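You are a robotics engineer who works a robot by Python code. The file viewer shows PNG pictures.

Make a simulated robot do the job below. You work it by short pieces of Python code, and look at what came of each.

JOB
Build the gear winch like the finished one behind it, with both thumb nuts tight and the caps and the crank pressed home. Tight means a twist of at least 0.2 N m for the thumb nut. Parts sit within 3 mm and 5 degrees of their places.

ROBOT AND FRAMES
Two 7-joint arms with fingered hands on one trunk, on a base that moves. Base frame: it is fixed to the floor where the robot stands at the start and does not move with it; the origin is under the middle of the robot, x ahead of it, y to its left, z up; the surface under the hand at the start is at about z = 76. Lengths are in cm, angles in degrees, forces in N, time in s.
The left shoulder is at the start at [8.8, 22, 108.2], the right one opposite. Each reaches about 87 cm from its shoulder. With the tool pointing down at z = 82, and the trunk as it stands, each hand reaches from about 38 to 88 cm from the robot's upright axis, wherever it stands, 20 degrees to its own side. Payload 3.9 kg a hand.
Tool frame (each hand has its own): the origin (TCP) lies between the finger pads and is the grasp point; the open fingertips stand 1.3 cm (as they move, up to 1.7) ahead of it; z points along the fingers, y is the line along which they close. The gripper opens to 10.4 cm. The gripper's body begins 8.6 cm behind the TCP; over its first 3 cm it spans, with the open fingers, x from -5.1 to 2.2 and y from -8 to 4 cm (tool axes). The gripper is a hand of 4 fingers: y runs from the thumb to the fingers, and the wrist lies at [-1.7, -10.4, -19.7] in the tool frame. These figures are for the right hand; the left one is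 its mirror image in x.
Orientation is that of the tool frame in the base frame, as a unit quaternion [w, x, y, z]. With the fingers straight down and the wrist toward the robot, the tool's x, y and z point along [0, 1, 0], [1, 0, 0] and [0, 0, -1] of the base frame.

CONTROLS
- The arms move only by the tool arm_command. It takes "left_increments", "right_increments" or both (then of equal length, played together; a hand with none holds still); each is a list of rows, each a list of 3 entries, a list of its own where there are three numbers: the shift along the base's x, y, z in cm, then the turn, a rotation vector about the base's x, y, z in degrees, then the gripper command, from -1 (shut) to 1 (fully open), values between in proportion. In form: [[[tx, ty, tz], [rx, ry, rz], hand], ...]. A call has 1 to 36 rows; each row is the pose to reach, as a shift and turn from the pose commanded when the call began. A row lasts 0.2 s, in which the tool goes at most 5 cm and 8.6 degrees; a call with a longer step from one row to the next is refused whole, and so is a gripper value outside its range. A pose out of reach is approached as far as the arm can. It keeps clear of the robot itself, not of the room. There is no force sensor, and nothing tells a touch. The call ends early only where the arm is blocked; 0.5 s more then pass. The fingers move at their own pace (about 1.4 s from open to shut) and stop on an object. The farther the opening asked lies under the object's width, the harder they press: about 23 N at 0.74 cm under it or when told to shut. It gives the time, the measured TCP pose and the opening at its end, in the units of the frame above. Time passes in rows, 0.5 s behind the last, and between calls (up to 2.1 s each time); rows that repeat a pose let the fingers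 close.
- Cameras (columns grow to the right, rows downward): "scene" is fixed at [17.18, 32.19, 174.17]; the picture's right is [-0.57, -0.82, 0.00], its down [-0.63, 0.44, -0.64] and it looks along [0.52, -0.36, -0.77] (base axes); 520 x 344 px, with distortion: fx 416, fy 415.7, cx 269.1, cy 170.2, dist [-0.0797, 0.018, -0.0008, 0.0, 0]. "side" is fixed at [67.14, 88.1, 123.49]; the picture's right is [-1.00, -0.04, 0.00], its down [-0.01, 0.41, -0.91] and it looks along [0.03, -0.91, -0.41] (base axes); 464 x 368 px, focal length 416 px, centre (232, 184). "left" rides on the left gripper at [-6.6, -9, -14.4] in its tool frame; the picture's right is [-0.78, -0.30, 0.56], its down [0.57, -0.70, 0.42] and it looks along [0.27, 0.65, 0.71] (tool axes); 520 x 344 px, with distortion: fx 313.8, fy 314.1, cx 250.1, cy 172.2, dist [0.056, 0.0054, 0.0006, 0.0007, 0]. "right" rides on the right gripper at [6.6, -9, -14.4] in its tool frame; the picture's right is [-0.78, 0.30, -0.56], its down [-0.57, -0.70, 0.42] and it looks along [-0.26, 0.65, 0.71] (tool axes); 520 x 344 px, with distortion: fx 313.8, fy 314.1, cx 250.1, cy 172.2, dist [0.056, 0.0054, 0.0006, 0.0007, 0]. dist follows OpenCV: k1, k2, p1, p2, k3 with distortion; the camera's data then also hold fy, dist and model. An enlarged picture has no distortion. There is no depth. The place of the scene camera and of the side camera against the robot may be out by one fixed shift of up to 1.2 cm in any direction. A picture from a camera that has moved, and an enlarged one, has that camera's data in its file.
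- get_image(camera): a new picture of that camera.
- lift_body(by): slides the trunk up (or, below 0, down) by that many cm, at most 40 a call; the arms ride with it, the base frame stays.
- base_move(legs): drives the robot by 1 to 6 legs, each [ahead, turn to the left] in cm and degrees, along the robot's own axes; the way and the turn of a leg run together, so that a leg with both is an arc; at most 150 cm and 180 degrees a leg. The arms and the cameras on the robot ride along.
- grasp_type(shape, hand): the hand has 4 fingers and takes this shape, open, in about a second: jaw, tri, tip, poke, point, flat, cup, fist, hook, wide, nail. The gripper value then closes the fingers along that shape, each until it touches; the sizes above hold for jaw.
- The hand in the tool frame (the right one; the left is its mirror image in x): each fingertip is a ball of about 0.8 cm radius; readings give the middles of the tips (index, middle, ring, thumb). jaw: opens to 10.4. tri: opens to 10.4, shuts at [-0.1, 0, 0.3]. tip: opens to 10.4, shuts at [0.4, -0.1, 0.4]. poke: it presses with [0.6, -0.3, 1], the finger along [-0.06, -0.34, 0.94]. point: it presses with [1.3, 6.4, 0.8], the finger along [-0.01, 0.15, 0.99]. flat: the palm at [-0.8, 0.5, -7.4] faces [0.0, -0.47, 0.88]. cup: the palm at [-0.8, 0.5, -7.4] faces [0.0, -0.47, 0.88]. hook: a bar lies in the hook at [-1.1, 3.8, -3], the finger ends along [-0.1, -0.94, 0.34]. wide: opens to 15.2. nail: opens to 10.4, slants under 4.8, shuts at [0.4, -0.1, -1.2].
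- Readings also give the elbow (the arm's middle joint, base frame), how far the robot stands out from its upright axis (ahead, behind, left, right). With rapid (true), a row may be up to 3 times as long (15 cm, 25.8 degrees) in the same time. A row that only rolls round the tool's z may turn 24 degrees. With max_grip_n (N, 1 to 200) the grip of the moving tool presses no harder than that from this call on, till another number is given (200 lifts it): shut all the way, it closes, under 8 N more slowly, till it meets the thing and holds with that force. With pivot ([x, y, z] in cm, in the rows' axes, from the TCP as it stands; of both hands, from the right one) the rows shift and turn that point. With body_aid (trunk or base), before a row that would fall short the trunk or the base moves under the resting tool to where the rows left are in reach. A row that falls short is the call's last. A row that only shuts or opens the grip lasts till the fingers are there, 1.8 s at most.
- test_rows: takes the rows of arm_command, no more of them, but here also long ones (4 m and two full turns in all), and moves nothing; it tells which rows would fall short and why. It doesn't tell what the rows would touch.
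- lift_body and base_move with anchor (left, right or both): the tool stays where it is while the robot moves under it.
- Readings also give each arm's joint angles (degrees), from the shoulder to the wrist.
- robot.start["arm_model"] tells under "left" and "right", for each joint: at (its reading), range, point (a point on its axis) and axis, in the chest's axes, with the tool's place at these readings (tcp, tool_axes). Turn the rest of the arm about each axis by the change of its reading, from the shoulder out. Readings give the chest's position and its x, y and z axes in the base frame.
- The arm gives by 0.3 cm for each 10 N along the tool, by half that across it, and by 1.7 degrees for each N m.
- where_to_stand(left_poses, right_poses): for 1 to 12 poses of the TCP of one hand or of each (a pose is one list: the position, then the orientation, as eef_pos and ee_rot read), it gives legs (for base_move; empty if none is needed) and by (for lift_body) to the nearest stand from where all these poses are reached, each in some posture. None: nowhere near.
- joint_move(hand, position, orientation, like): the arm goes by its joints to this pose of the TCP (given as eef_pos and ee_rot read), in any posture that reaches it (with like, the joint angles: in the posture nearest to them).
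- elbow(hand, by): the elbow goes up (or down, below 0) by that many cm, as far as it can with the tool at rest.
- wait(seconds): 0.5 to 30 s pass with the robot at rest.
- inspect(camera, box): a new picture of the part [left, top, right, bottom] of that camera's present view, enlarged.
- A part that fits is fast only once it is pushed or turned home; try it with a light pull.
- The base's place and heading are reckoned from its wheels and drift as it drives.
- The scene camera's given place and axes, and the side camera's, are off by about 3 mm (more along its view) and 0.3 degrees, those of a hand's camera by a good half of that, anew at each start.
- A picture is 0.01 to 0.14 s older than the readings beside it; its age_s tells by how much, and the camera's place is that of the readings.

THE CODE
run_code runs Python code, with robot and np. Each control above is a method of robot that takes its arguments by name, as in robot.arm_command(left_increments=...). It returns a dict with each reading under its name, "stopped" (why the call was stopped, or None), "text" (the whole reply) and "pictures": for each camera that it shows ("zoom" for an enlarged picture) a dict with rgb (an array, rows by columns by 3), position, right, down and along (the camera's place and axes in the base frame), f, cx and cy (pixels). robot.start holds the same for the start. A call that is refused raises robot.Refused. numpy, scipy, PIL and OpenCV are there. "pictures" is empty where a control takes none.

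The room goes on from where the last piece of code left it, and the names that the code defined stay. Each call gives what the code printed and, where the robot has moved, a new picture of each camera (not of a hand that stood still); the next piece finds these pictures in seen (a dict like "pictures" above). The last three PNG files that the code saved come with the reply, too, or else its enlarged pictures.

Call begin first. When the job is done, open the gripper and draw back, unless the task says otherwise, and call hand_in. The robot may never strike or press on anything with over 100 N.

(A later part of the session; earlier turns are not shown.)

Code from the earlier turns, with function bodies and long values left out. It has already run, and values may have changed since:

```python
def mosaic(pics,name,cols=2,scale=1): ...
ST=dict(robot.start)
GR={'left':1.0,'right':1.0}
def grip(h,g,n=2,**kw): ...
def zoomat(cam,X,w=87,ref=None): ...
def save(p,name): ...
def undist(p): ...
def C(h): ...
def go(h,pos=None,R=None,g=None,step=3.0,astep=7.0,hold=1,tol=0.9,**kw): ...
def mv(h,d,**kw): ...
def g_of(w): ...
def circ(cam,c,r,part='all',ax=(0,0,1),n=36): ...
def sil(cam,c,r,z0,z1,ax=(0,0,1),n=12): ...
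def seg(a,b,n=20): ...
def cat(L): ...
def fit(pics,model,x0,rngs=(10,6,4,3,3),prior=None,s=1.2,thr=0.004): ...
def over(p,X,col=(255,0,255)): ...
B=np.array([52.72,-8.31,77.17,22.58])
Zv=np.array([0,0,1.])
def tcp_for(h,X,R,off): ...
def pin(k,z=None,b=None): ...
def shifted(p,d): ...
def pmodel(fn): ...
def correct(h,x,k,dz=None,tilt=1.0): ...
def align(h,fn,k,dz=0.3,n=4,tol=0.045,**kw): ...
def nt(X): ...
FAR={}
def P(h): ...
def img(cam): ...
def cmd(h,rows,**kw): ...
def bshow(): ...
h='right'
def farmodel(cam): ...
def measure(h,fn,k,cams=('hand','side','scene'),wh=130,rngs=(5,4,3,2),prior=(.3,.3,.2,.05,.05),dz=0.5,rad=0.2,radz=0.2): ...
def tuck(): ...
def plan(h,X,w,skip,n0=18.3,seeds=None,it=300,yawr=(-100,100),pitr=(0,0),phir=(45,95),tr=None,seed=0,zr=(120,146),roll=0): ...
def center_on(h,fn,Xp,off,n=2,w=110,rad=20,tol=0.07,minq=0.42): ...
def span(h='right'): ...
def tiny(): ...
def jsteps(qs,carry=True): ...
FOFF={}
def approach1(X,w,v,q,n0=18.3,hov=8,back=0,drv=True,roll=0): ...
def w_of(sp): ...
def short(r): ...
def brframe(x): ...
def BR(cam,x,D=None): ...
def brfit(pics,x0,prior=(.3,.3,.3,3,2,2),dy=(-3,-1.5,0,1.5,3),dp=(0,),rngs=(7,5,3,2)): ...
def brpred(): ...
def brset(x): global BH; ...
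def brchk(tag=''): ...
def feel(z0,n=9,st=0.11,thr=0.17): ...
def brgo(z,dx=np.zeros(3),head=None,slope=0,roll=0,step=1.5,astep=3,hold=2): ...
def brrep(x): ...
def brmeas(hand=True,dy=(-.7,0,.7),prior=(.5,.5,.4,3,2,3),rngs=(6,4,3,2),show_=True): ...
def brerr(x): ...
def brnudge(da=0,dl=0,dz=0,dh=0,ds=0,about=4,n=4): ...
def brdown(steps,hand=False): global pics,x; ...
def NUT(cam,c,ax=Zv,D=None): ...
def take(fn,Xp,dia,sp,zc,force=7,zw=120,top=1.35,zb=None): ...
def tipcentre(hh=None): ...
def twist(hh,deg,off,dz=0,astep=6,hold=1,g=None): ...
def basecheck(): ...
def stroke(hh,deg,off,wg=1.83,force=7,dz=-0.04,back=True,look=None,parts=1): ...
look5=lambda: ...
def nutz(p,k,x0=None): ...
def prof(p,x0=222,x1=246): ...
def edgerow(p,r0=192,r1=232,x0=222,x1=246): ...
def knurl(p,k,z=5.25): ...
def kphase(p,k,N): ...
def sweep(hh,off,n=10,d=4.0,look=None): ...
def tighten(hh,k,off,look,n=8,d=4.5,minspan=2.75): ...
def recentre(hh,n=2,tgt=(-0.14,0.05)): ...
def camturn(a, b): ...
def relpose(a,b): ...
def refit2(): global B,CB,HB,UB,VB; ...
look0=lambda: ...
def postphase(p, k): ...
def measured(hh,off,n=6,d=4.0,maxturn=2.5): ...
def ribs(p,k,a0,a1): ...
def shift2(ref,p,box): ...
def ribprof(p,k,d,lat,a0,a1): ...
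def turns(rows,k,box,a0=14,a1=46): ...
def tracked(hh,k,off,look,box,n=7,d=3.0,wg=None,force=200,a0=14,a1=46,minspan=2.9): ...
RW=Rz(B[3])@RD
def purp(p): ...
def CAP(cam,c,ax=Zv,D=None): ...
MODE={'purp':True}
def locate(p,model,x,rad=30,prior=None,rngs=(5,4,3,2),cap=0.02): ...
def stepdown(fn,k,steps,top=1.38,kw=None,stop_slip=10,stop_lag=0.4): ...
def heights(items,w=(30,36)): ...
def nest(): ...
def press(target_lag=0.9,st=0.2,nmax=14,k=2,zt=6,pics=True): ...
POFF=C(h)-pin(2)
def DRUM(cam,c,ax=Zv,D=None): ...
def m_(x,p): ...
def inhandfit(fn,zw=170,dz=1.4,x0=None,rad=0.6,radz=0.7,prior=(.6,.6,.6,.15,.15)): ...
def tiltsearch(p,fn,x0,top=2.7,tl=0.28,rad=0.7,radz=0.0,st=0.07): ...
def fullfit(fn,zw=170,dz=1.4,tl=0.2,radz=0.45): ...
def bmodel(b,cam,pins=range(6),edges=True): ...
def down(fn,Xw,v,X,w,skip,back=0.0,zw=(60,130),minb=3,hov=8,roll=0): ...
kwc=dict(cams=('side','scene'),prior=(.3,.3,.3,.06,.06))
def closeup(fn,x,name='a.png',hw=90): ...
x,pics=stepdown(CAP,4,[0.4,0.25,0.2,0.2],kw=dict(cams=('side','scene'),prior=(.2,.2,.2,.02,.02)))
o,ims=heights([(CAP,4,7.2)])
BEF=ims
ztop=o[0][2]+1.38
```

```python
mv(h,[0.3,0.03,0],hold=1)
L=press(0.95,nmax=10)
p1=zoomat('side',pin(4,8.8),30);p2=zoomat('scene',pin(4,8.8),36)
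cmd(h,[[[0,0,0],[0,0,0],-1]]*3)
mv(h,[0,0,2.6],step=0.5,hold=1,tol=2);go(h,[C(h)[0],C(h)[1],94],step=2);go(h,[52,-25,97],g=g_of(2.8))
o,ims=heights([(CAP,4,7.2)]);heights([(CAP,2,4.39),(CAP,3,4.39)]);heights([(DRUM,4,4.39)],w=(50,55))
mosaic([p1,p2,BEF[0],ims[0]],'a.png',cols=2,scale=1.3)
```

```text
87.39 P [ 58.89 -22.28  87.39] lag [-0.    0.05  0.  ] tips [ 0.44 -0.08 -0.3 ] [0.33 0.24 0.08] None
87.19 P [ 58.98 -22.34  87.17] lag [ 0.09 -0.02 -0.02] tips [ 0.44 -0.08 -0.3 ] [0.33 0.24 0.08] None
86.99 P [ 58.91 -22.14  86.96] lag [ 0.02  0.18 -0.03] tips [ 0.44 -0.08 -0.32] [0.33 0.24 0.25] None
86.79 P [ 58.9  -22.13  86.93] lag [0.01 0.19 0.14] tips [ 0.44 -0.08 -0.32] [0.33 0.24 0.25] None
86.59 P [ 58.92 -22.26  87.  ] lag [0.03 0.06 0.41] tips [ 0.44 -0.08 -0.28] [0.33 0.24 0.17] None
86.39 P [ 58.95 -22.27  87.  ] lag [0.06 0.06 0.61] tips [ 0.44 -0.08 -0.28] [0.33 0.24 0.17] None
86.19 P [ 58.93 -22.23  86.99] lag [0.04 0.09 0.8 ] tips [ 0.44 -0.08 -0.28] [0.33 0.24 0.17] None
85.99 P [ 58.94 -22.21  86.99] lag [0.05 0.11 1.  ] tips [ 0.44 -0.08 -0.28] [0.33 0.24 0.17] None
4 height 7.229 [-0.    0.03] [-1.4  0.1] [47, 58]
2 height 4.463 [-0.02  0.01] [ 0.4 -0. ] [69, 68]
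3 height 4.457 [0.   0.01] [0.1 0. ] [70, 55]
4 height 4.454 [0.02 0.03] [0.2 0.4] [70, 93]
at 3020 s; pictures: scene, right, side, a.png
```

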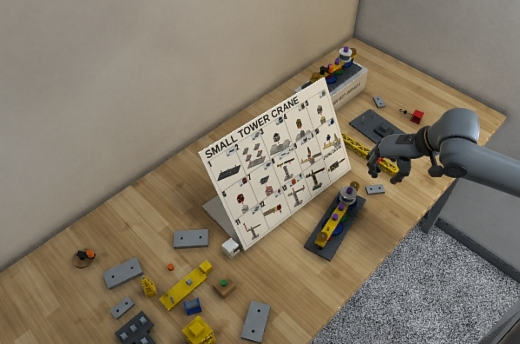

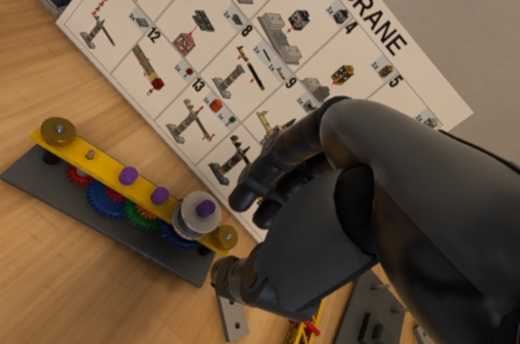

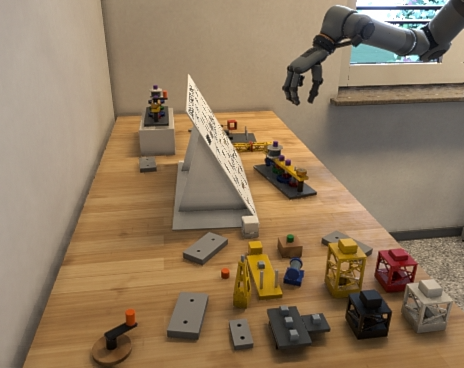

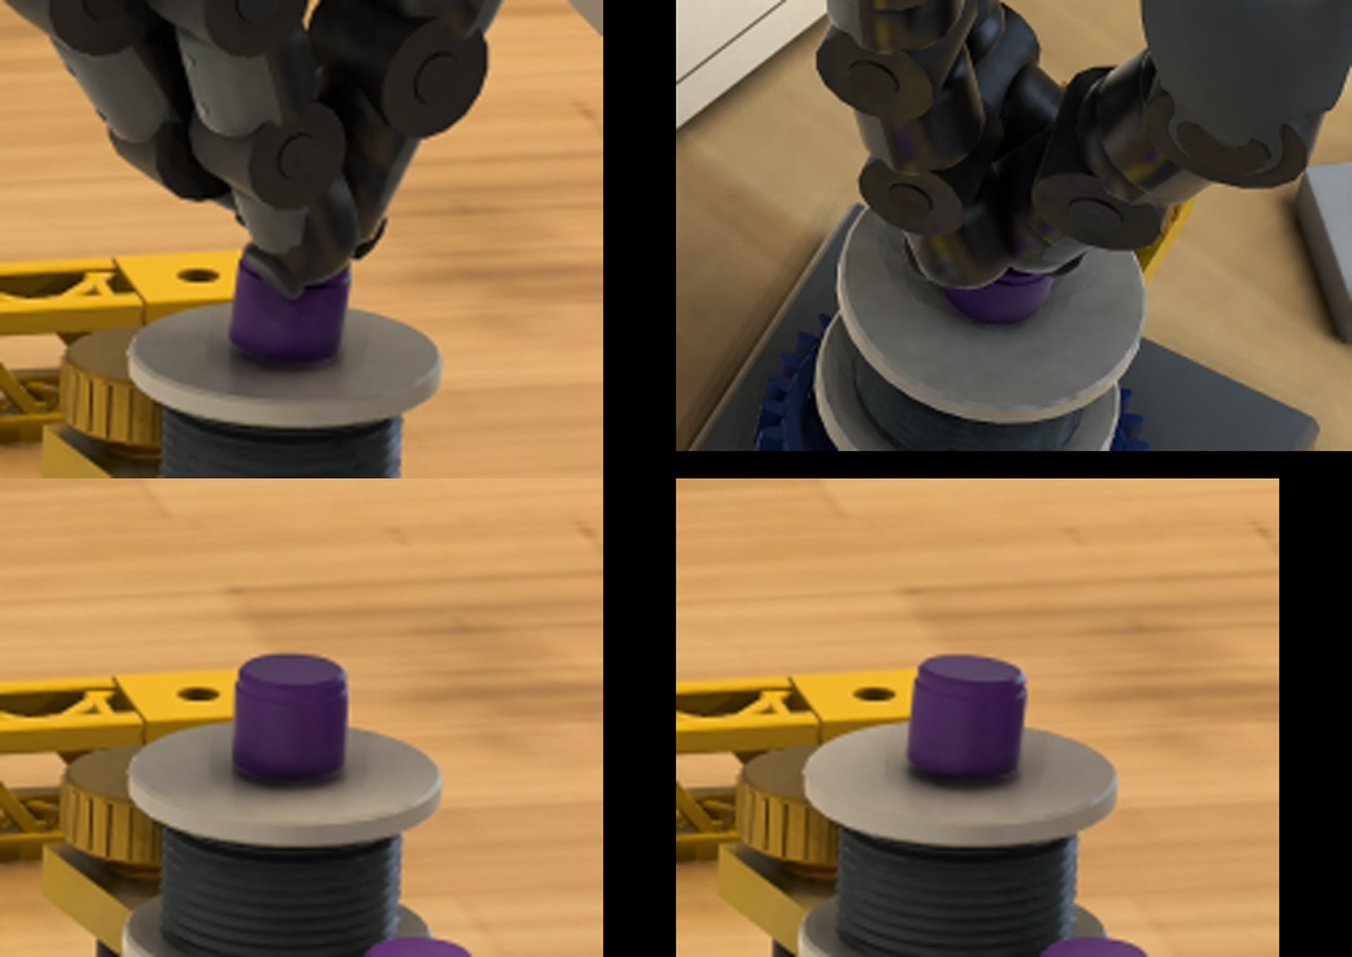

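```python
def fine(fn,k,z0,w=(22,26),pr=(.1,.1,.3,.1,.1),dz=0.7):
    ps=[shifted(zoomat(c,pin(k,z0+dz),w_),FOFF[c]) for c,w_ in(('side',w[0]),('scene',w[1]))]
    x,q=fit(ps,pmodel(fn),np.r_[pin(k,z0),0,0],rngs=(8,6,4,3,3),prior=pr,s=2.0);print(k,'h',round(x[2]-B[2],3),(x[:2]-pin(k)[:2]).round(3),np.degrees(x[3:]).round(1),q);return x,ps
x,ps=fine(CAP,4,7.23);x2,ps2=fine(CAP,3,4.46);fine(CAP,2,4.46)
mosaic([over(p,pmodel(CAP)(x,p)[0]) for p in ps]+[zoomat(h,pin(4,7.9),60)]+ps+[zoomat(h,pin(3,5),60)],'a.png',cols=3)
```

```text
4 h 7.252 [0.01 0.05] [-4.1 -3.2] [54, 55]
3 h 4.458 [0.   0.01] [ 0.1 -0.4] [67, 53]
2 h 4.465 [-0.02  0.01] [ 0.6 -0.3] [68, 52]
at 3020 s; pictures: a.png
```

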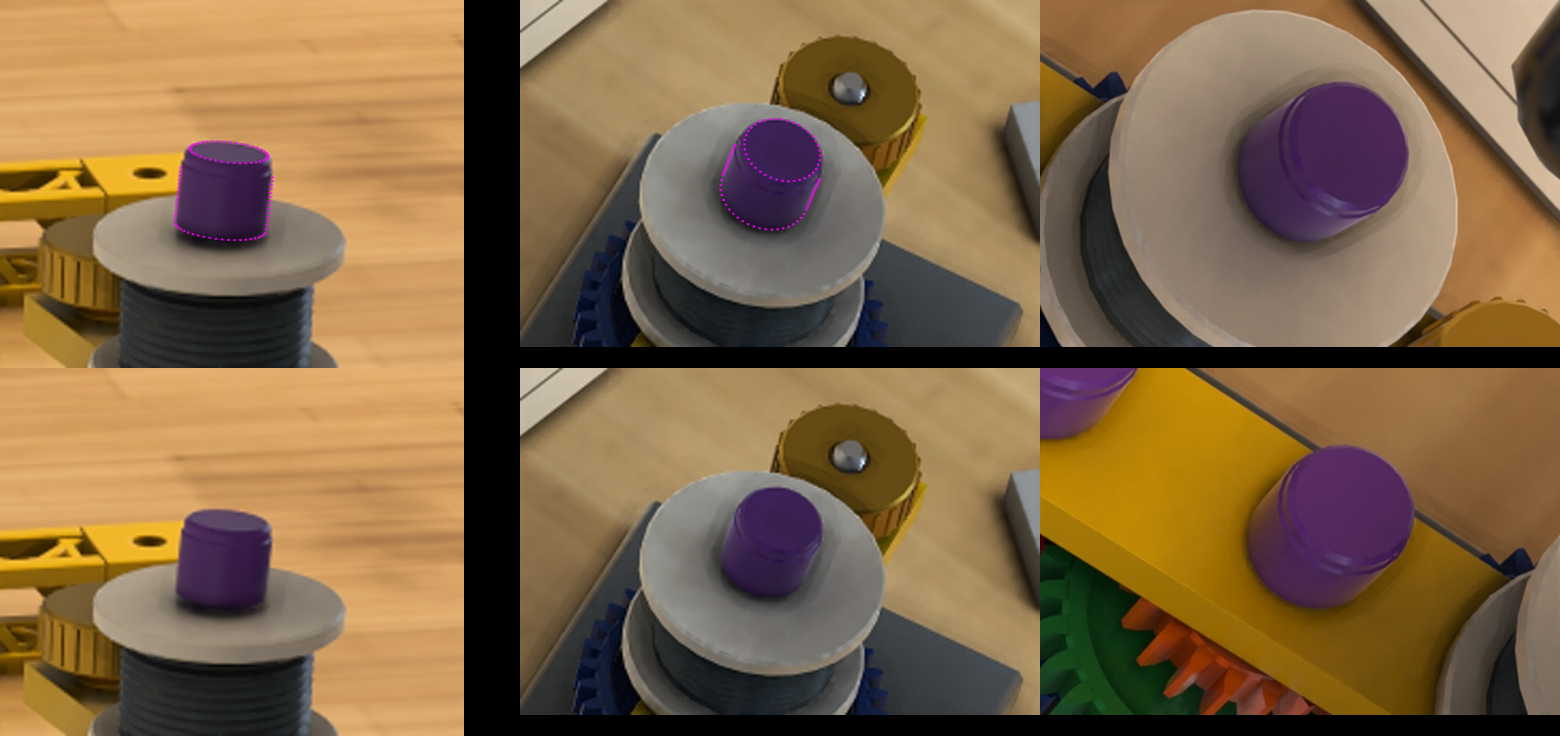

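```python
Xc=pin(4,7.25)
t=tcp_for(h,np.r_[Xc[:2],85.9-0.38],RW,(0,0.18,.38))+[0.15,0,0]
go(h,t+[0,0,5],RW,g=g_of(2.8),step=2);go(h,t+[0,0,1.8],step=1,hold=1);go(h,t,step=0.6,hold=2)
Xq,o1=center_on(h,CAP,Xc+[0.15,0,0],(0.0,0.18,.38),w=100,rad=30,minq=0.25)
mosaic([o1,zoomat('side',pin(4,8),26),zoomat('scene',pin(4,8),30)],'a.png',cols=3);print(P(h),C(h))
```

```text
part [ 59.22 -22.43] [49] off [-0.21  0.18]
 part [ 59.22 -22.45] [52] off [-0.02 -0.01]
[ 59.06 -22.56  85.88] [ 59.05 -22.5   85.9 ]
at 3024 s; pictures: scene, right, side, a.png
```

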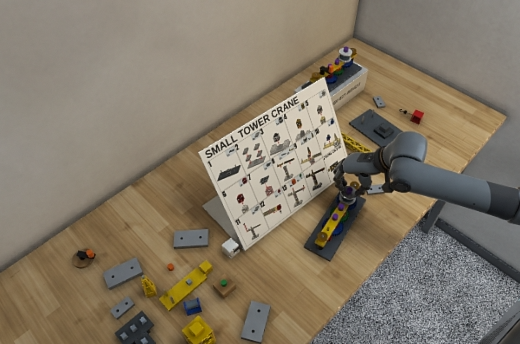

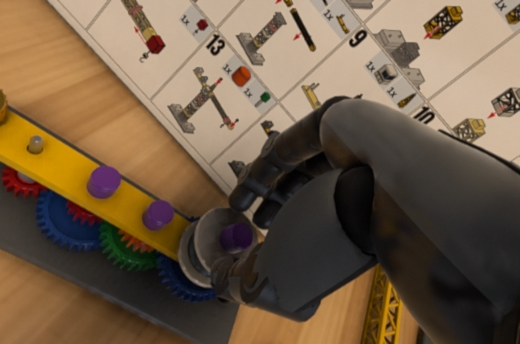

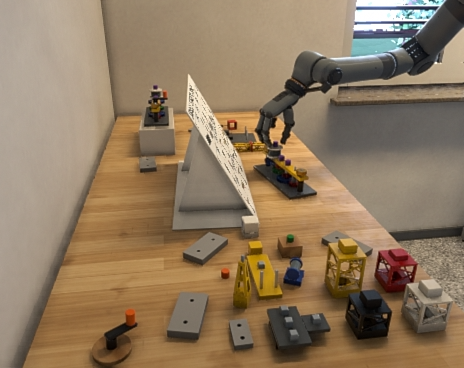

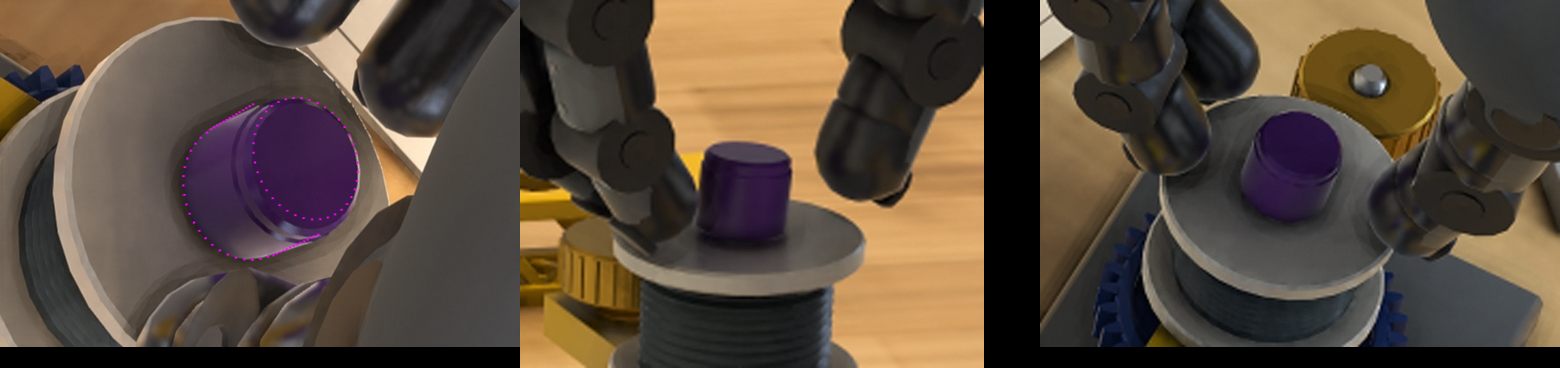

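```python
S=lambda:zoomat('side',pin(4,7.5),30)
i0=S();grip(h,g_of(1.9),1,max_grip_n=3);grip(h,g_of(w_of(2.25)),6,max_grip_n=3);print(span(),ST['right_fingertips']);i1=S();xa,_=fine(CAP,4,7.25)
mv(h,[0,0,0.35],step=0.1,hold=3);i2=S();print(span(),P(h)-C(h));xb,_=fine(CAP,4,7.45);heights([(DRUM,4,4.39)],w=(50,55))
mosaic([i0,i1,i2],'a.png',cols=3)
```

```text
2.49 [[0.78, 1.37, 0.4], [-1.07, 1.12, 0.29], [-3.04, -0.61, -5.91], [-0.01, -1.24, 0.19]]
4 h 7.266 [0.04 0.04] [1.5 1.6] [63, 33]
2.49 [-0.12 -0.01  0.  ]
4 h 7.549 [0.03 0.01] [2.6 2.7] [61, 45]
4 height 4.465 [-0.03  0.1 ] [ 0.9 -1.4] [61, 89]
at 3029 s; pictures: scene, right, side, a.png
```

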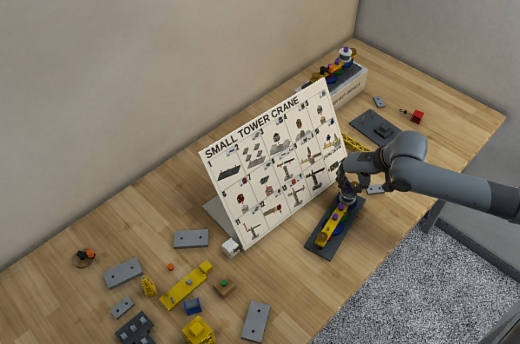

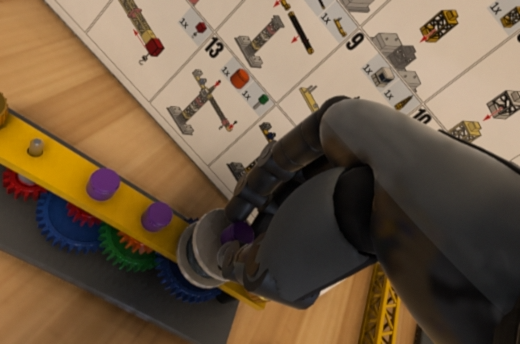

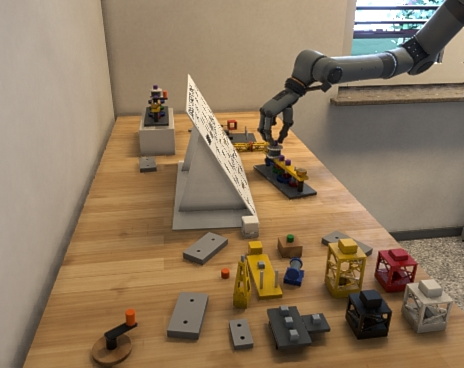

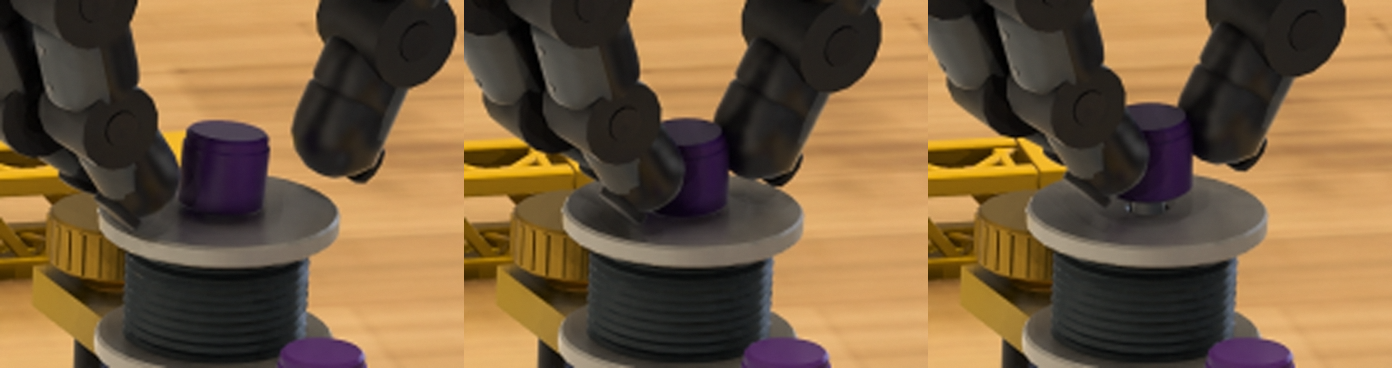

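```python
mv(h,[0,0,-0.35],step=0.12,hold=1);grip(h,g_of(2.3),3);mv(h,[0,0,1.6],step=0.6,hold=1)
xa,_=fine(CAP,4,7.25)
grip(h,g_of(0.32),4,max_grip_n=200);print(ST['right_fingertips'],span(),nest())
i0=S()
def press2(k,z0,target,nmax=8,st=0.2,fn=CAP):
    for i in range(nmax):
        r=cmd(h,[[[0,0,-st*0.5],[0,0,0],GR[h]],[[0,0,-st],[0,0,0],GR[h]],[[0,0,-st],[0,0,0],GR[h]]]);lag=P(h)-C(h);F=np.array(ST['right_fingertips'])[[0,1,3]]
        print(round(C(h)[2],2),'Pz',P(h)[2].round(2),'lag',lag.round(2),'tips',F[:,1].round(2),F[:,2].round(2),r.get('stopped'),end=' ');fine(fn,k,z0,pr=(.05,.05,.1,.1,.1))
        if r.get('stopped') or lag[2]>=target: break
go(h,np.r_[C(h)[:2],87.0],step=0.3,hold=1);press2(4,7.25,0.25,5)
mosaic([i0,S(),zoomat('scene',pin(4,8),30),zoomat(h,pin(4,8),100)],'a.png',cols=2,scale=1.3)
```

```text
4 h 7.261 [-0.06  0.05] [5.6 0.6] [55, 74]
[[0.75, 1.0, 0.4], [-1.08, 0.88, 0.46], [-2.98, -0.71, -5.41], [-0.04, -1.17, 0.33]] 2.11 (array([-0.11,  0.08,  0.4 ]), np.float64(1.2557602524604954))
86.8 Pz 86.82 lag [ 0.05 -0.01  0.02] tips [ 1.    0.88 -1.17] [0.4  0.46 0.33] None 4 h 7.257 [0.01 0.02] [0.6 1. ] [28, 44]
86.6 Pz 86.81 lag [0.04 0.01 0.21] tips [ 0.84  0.88 -1.04] [0.4  0.46 0.41] None 4 h 7.258 [0.02 0.05] [-0.2  0.6] [26, 35]
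86.4 Pz 86.69 lag [0.   0.13 0.29] tips [ 0.84  0.88 -1.13] [0.4  0.46 0.27] None 4 h 7.264 [0.01 0.04] [0.3 3.3] [30, 36]
at 3038 s; pictures: scene, right, side, a.png
```

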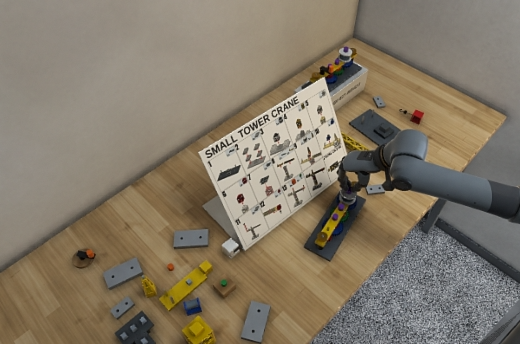

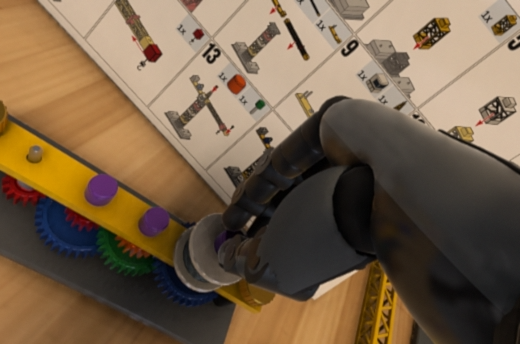

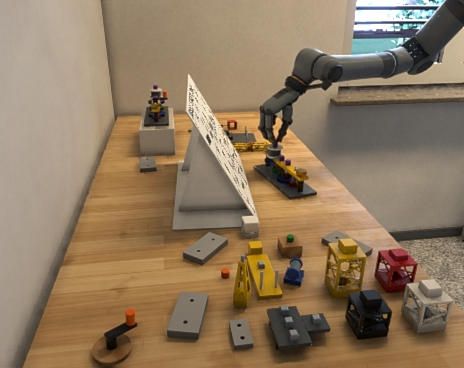

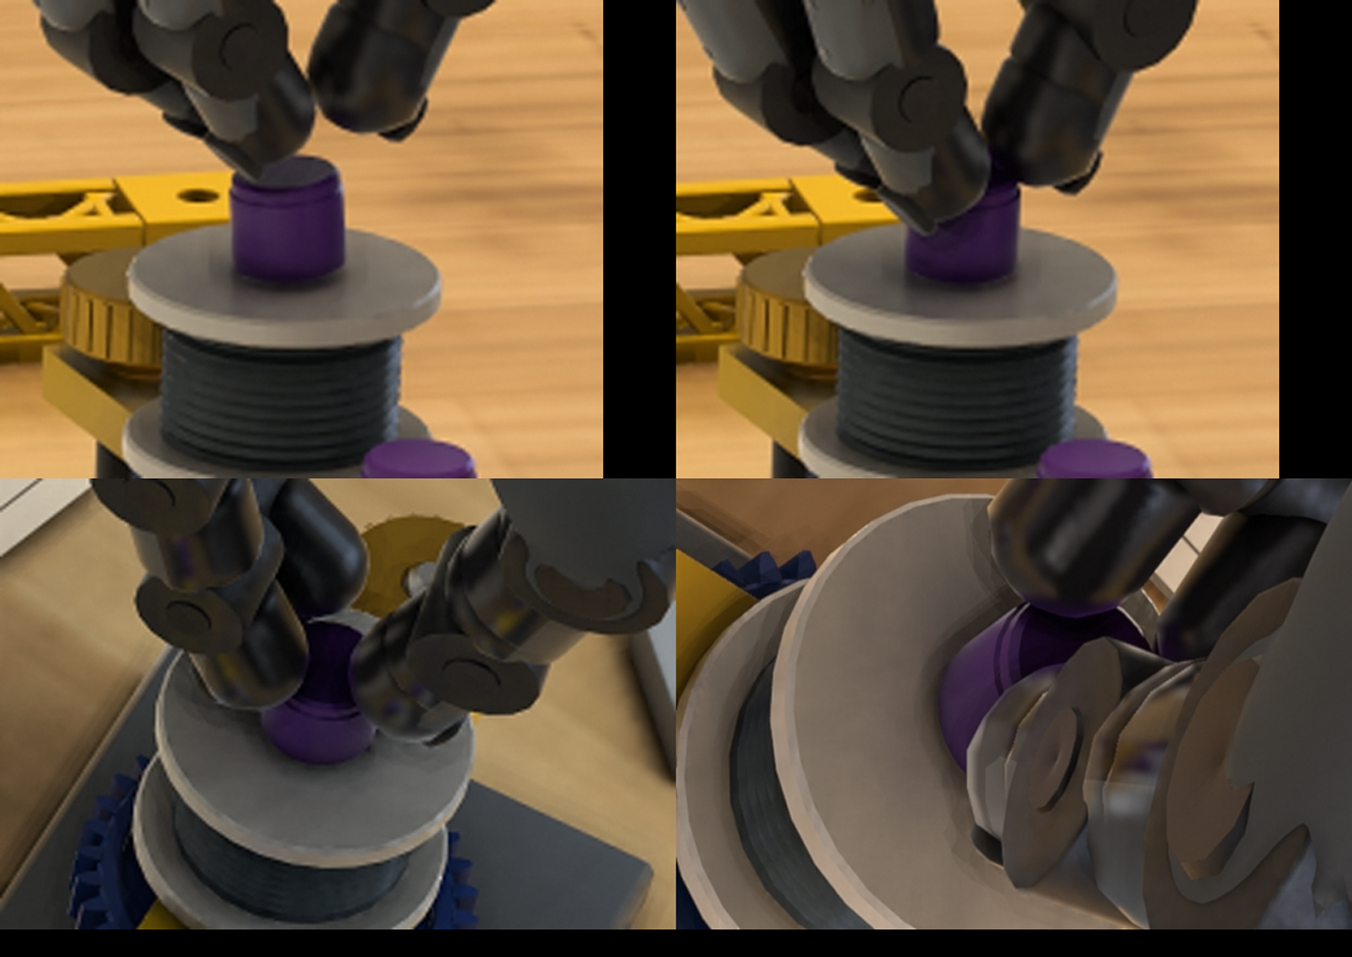

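```python
press2(4,7.25,0.9,5)
i1=S();cmd(h,[[[0,0,0],[0,0,0],GR[h]]]*3)
mv(h,[0,0,2.6],step=0.5,hold=1,tol=2);mv(h,[0,0,3],step=1,hold=1)
x,ps=fine(CAP,4,7.27)
mosaic([i1,S()]+ps,'a.png',cols=2,scale=1.3)
```

```text
86.2 Pz 86.68 lag [-0.07  0.16  0.48] tips [ 1.03  0.78 -0.95] [0.33 0.41 0.28] None 4 h 7.259 [0.01 0.05] [-0.3  2.8] [31, 34]
86.0 Pz 86.65 lag [-0.07  0.13  0.65] tips [ 1.03  0.78 -0.95] [0.33 0.41 0.28] None 4 h 7.256 [0.01 0.06] [0.9 1.3] [33, 34]
85.8 Pz 86.56 lag [-0.01  0.14  0.76] tips [ 1.03  0.78 -0.95] [0.33 0.41 0.28] None 4 h 7.259 [0.   0.07] [1.6 1. ] [32, 32]
85.6 Pz 86.54 lag [-0.03  0.15  0.94] tips [ 1.03  0.78 -0.95] [0.33 0.41 0.28] None 4 h 7.261 [0.01 0.08] [0.7 0.5] [29, 40]
4 h 7.296 [-0.02  0.05] [ 0.2 -0.1] [53, 61]
at 3044 s; pictures: scene, right, side, a.png
```

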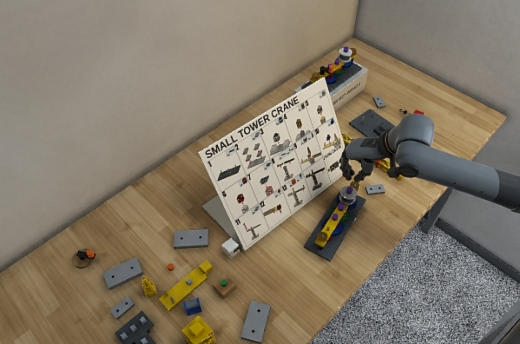

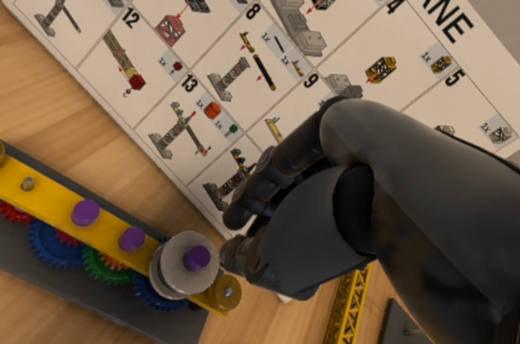

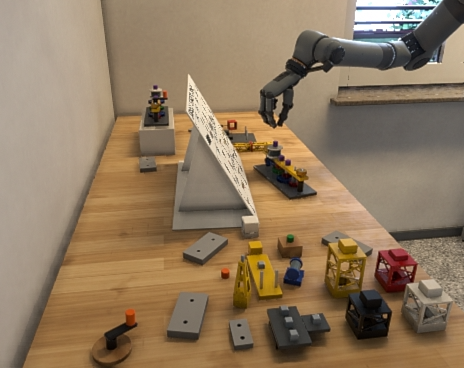

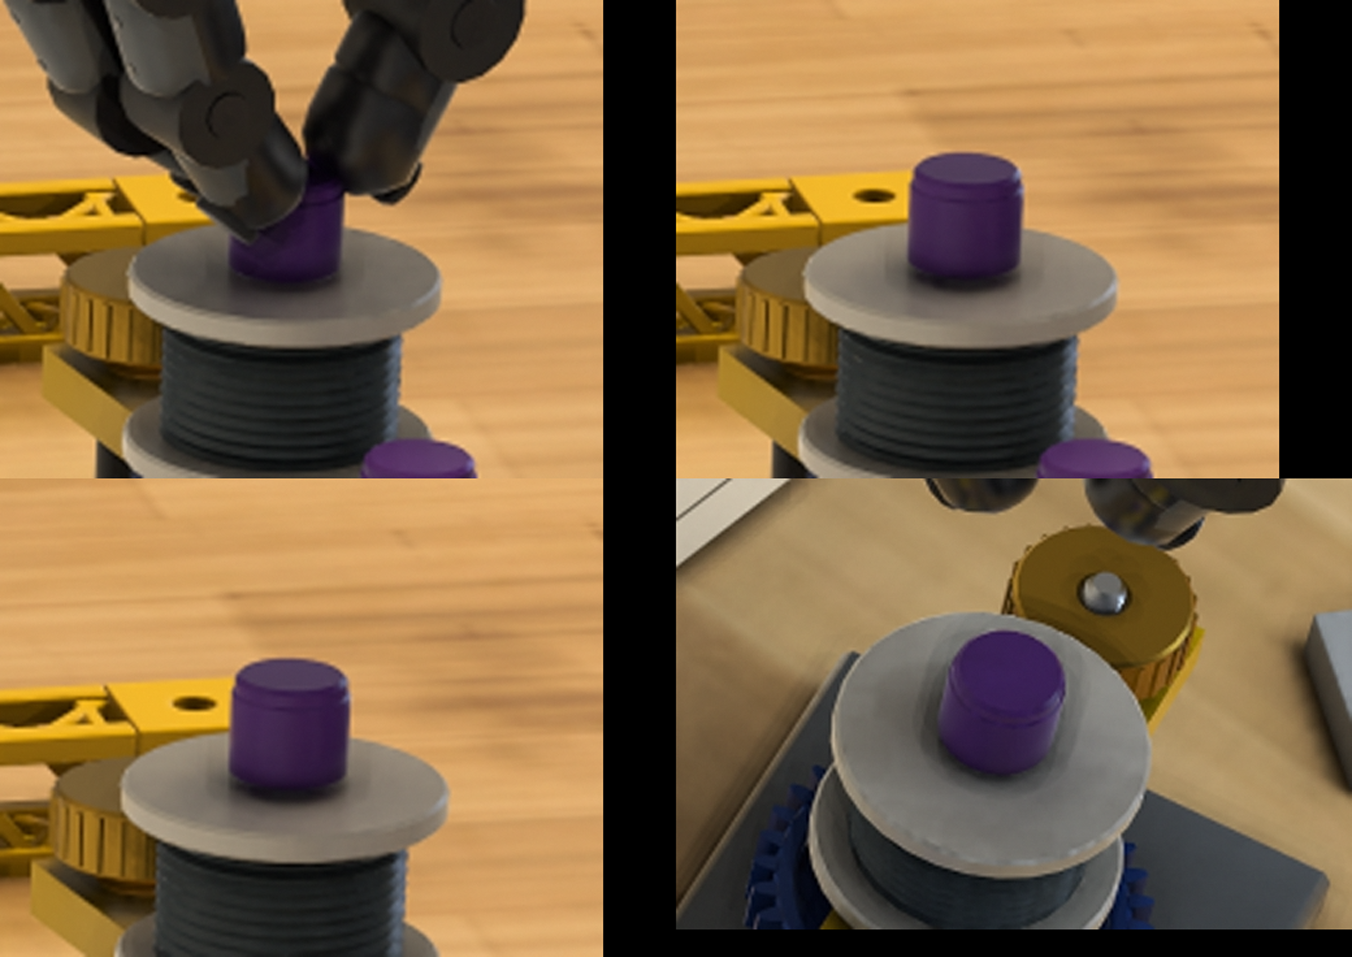

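```python
def pulltest(k,z0,xy_,fn=CAP,zt=1.48,up=0.3,f=3):
    S=lambda:zoomat('side',pin(k,z0+0.3),30)
    grip(h,g_of(2.8),2);go(h,np.r_[xy_,B[2]+z0+zt+2.5],step=1.5);go(h,np.r_[xy_,B[2]+z0+zt],step=0.6,hold=2)
    grip(h,g_of(1.9),1,max_grip_n=f);grip(h,g_of(w_of(2.25)),6,max_grip_n=f);i1=S();print('span',span());fine(fn,k,z0)
    mv(h,[0,0,up],step=0.1,hold=3);i2=S();print('span',span(),'lag',P(h)-C(h));fine(fn,k,z0+0.05)
    mv(h,[0,0,-up],step=0.1,hold=1);grip(h,g_of(2.8),3);mv(h,[0,0,4.5],step=1,hold=1);x,_=fine(fn,k,z0);return [i1,i2,S()]
XY4=C(h)[:2].copy()
ims=pulltest(4,7.3,XY4);mosaic(ims,'a.png',cols=3);heights([(CAP,2,4.39),(CAP,3,4.39)])
```

```text
span 2.63
4 h 7.29 [0.03 0.04] [-1.6 -0.1] [60, 49]
span 2.63 lag [-0.01 -0.03 -0.1 ]
4 h 7.291 [0.01 0.04] [-0.7  0.1] [44, 47]
4 h 7.295 [-0.01  0.04] [ 0.3 -0.2] [57, 60]
2 height 4.463 [-0.02  0.01] [0.3 0.1] [70, 69]
3 height 4.457 [0.   0.01] [ 0.1 -0. ] [68, 57]
at 3056 s; pictures: scene, right, side, a.png
```

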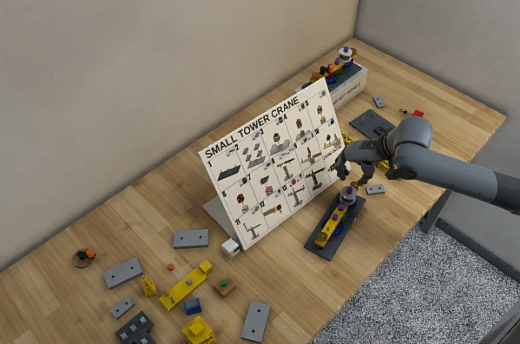

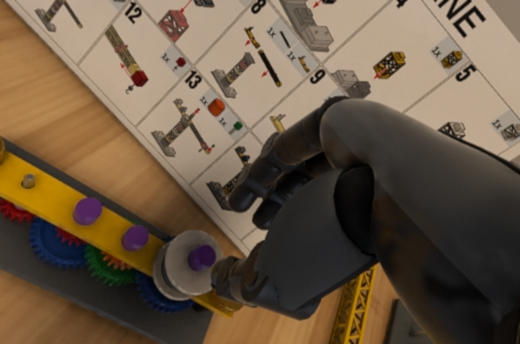

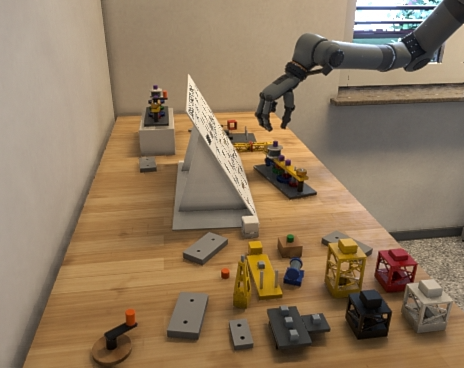

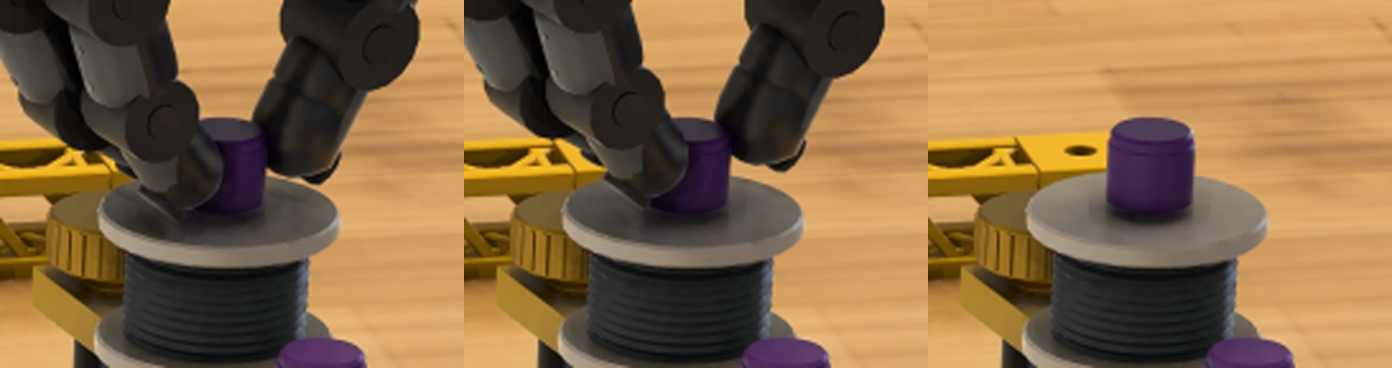

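```python
go(h,[52,-25,97],RW,step=2)
MODE['purp']=False
KD=dict(L=3.2,rh=0.8,hh=1.55,w=0.8,t=0.8,e0=0.85,e1=0.85,rk=0.7,hk=2.1,ch=0.2)
def kframe(ax,th):
    ax=np.array(ax,float)/np.linalg.norm(ax);u=np.array([np.cos(np.radians(th)),np.sin(np.radians(th)),0]);u=u-ax*(u@ax);u/=np.linalg.norm(u);return u,np.cross(ax,u),ax
def KNOB(cam,c,ax=Zv,D=None):
    D=D or KD;c=np.array(c,float);ax=np.array(ax,float)/np.linalg.norm(ax)
    return cat([sil(cam,c,D['rk'],0.1,D['hk']-0.15,ax,n=14),circ(cam,c,D['rk'],'near',ax,n=32),circ(cam,c+ax*(D['hk']-0.03),D['rk']-0.04,'all',ax,n=32)])
def CRANK(cam,c,ax=Zv,th=0,D=None):
    D=D or KD;c=np.array(c,float);u,v,a=kframe(ax,th);z0=D['hh'];z1=z0+D['t'];ch=D['ch'];w_=D['w']
    L=[KNOB(cam,c+u*D['L']+a*z1,a,D),circ(cam,c+a*0.03,D['rh'],'near',a,n=36),sil(cam,c,D['rh'],0.1,z0-0.45,a,n=10)]
    # outline of the chamfered bar: for each long side and end, the two tangent edges as seen from the camera
    def prof(hw): return [(hw-ch,z0),(hw,z0+ch),(hw,z1-ch),(hw-ch,z1)]
    mid=c+u*D['L']/2+a*(z0+z1)/2;d=cam-mid
    pts=[(s*y,z) for s in(1,-1) for y,z in prof(w_)];n2=np.array([-(d@a),d@v]);k=[int(np.argmax([n2@p for p in pts])),int(np.argmin([n2@p for p in pts]))]
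    for i in k: y,z=pts[i];L.append(seg(c+u*(-D['e0']+ch+.1)+v*y+a*z,c+u*(D['L']+D['e1']-ch-.1)+v*y+a*z,26))
    for e,s in((-D['e0'],-1),(D['L']+D['e1'],1)):
        pts=[(e-s*ch,z0),(e,z0+ch),(e,z1-ch),(e-s*ch,z1)];dd=cam-(c+u*e+a*z1);n2=np.array([dd@a,-(dd@u)])*s*np.sign(dd@a);x_,z=pts[int(np.argmax([n2@p for p in pts]))]
        L.append(seg(c+u*x_-v*(w_-ch-.05)+a*z,c+u*x_+v*(w_-ch-.05)+a*z,8))
    return cat(L)
ps=[zoomat('side',FAR['knob']+[1.2,1,3.2],75),zoomat('scene',FAR['knob']+[1.2,1,3],50)]
x0=np.array([85.1,44.0,76.8,-128.])
mosaic([over(p,CRANK(p['position'],x0[:3],Zv,x0[3])[0]) for p in ps],'a.png',scale=1.5)
```

```text
at 3057 s; pictures: scene, right, side, a.png
```

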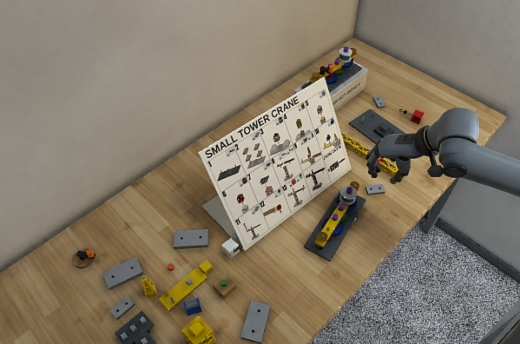

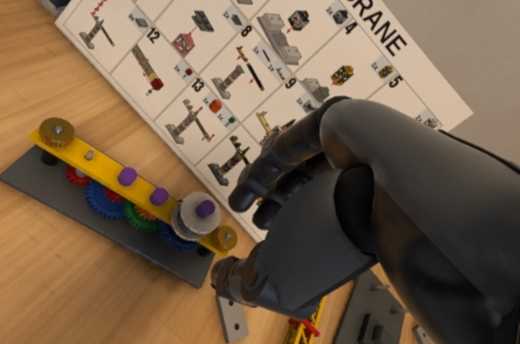

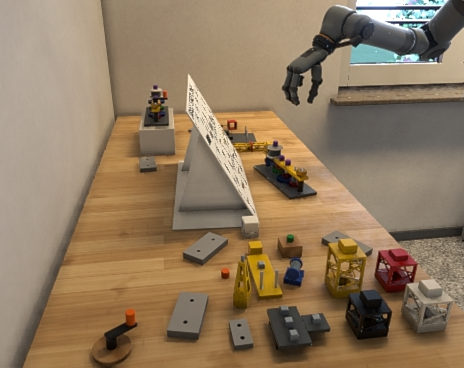

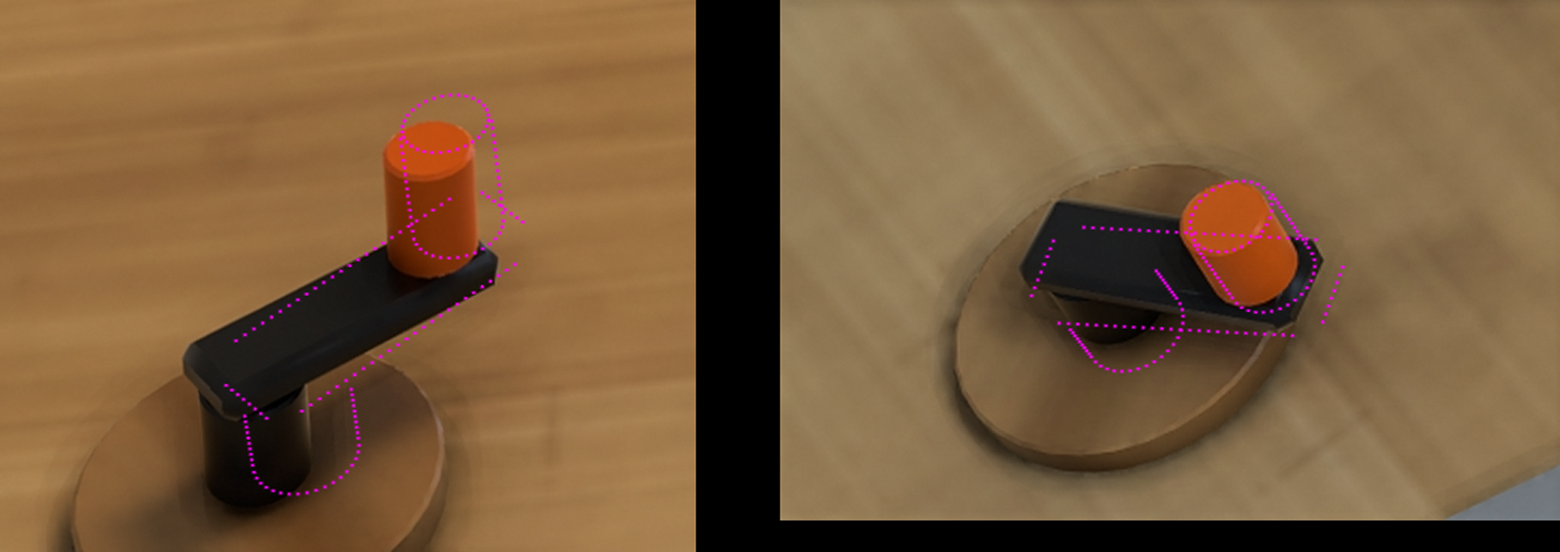

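```python
km=lambda x,p:CRANK(p['position'],x[:3],np.array([x[3],x[4],1.]),x[5])
x0=np.array([85.85,44.1,76.75,-0.06,-0.06,-133.])
x,q=fit(ps,km,x0,rngs=(20,14,10,7,5),prior=(.5,.5,.3,.08,.08,8),s=2.0);print(x,q)
keys=['L','rh','hh','w','t','e0','e1','rk','hk']
def km2(x,p):
    D=dict(KD);D.update(zip(keys,x[8:]));o=np.r_[x[6:8],0] if p is ps[0] else 0
    return CRANK(p['position'],x[:3]+o,np.array([x[3],x[4],1.]),x[5],D)
y,q=fit(ps,km2,np.r_[x,0,0,[KD[k] for k in keys]],rngs=(10,7,5,3,2),prior=[.5,.5,.3,.08,.08,8,.2,.2]+[.2]*9);print(y[:8],np.degrees(y[3:5]),dict(zip(keys,y[8:].round(2))),q)
mosaic([over(p,km2(y,p)[0]) for p in ps],'a.png',scale=1.5)
```

```text
[  85.92   43.96   76.59   -0.06    0.   -134.32] [60, 67]
[  85.86   44.11   76.58   -0.05   -0.03 -133.5    -0.02    0.05] [-3.12 -1.62] {'L': np.float64(3.22), 'rh': np.float64(0.75), 'hh': np.float64(1.76), 'w': np.float64(0.74), 't': np.float64(0.82), 'e0': np.float64(0.74), 'e1': np.float64(0.75), 'rk': np.float64(0.7), 'hk': np.float64(1.9)} [144, 114]
at 3057 s; pictures: a.png
```

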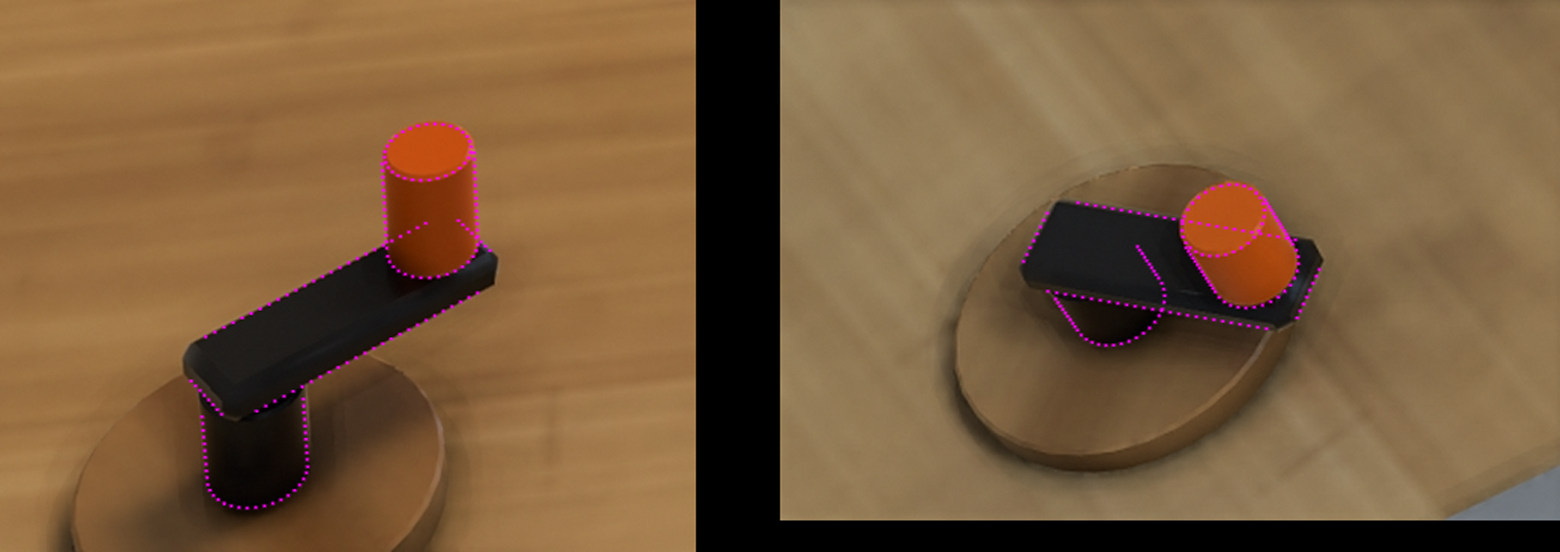

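```python
KD.update(L=3.21,rh=0.75,hh=1.77,w=0.745,t=0.81,e0=0.745,e1=0.75,rk=0.7,hk=1.92)
XK=y[:6].copy()
def knobof(x):
    u,v_,a=kframe([x[3],x[4],1.],x[5]);return x[:3]+u*KD['L']+a*(KD['hh']+KD['t'])
KB=knobof(XK);print(KB,nt(KB))
X=KB+[0,0,1.6];w=2.8
for yr in ((-30,-30),(-10,-10),(15,15),(-60,-60),(-100,-100)):
    res=plan(h,X,w,('knob','crank'),seeds=None,it=350,yawr=yr,zr=(120,146),phir=(30,100));print(yr,short(res))
tiny()
```

```text
[83.52 41.71 78.97] [89.82 25.41]
(-30, -30) [(8.1, [6.5, 80.1, 135.7, -30.0, 0.0], [10, 75, -51, 60, -128, 55, -62], (11.4, 12.3, 'peak', 10.6)), (8.1, [28.0, 55.2, 137.4, -30.0, 0.0], [2, 9, 29, 67, -29, -56, 70], (11.4, 12.3, 'peak', 10.6))]
(-10, -10) [(8.1, [2.1, 69.8, 120.5, -10.0, 0.0], [22, 87, -47, 82, -129, 63, -82], (10.4, 11.4, 'peak', 10.0)), (8.1, [28.0, 66.4, 139.1, -10.0, 0.0], [-8, 9, 41, 72, -13, -42, 44], (10.4, 11.4, 'peak', 9.8))]
(15, 15) [(8.1, [8.8, 67.7, 120.0, 15.0, 0.0], [7, 101, -44, 91, -125, 36, -98], (10.1, 10.9, 'peak', 10.2)), (8.1, [28.0, 41.8, 134.3, 15.0, 0.0], [5, 10, 21, 76, 3, -47, 8], (10.1, 10.9, 'peak', 10.2))]
(-60, -60) [(8.1, [23.1, 55.7, 131.3, -60.0, 0.0], [24, 68, -51, 63, -132, 77, -55], (12.4, 11.9, 'peak', 10.5)), (8.1, [2.3, 92.8, 137.8, -60.0, 0.0], [-3, 48, -7, 47, 29, -78, 132], (12.4, 11.9, 'peak', 10.5))]
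(-100, -100) [(8.1, [21.4, 80.9, 127.0, -100.0, 0.0], [-4, 88, -50, 54, -81, 76, -36], (5.1, 10.9, 'peak', 9.4)), (5.8, [25.0, 88.4, 136.0, -100.0, 0.0], [-21, 47, 12, 52, 41, -88, 147], (5.1, 10.9, 'peak', 5.7))]
at 3057 s; pictures: t.png
```

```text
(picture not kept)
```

```python
res=plan(h,X,w,('knob','crank'),seeds=[[5,10,21,76,3,-47,8],[5,35,5,70,15,-47,15]],it=450,yawr=(20,20),zr=(124,140),phir=(35,75),tr=(5,21));print(short(res))
s_,v,q,c_=max(res,key=lambda r:r[0]);assert s_>6
ON_CAP4=True
grip(h,g_of(w),1,max_grip_n=7)
tuck();o=approach1(X,w,v,q);bshow()
p=undist(img(h));save(over(p,cat([km(XK,p),farmodel(p['position'])])[0]),'a.png')
```

```text
[(8.1, [20.7, 69.6, 136.2, 20.0, 0.0], [-11, 11, 41, 81, 13, -44, 6], (10.1, 11.0, 'peak', 10.2)), (8.1, [21.0, 57.8, 135.6, 20.0, 0.0], [-1, 10, 33, 78, 6, -46, 5], (10.1, 11.0, 'peak', 10.2))]
Traceback (most recent call last):
  File "code136", line 7, in approach1
    goto(n0,v[0],v[1])
    ~~~~^^^^^^^^^^^^^^
  File "code59", line 12, in goto
    else: _goto0(n,t,phi,back=bool(n<n1))
          ~~~~~~^^^^^^^^^^^^^^^^^^^^^^^^^
  File "code55", line 12, in goto
    if abs(L)>0.7: leg(0,wrap(hd-a));leg(L,0)
                   ~~~^^^^^^^^^^^^^^
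  File "code57", line 5, in leg
    fixodo((p1-p0)*(1-KD),0);fixodo(np.zeros(3),-(KT-1)*da,basepose()[0])
                    ~^~~
TypeError: unsupported operand type(s) for -: 'int' and 'dict'
at 3065 s; pictures: scene, right, left, side
```

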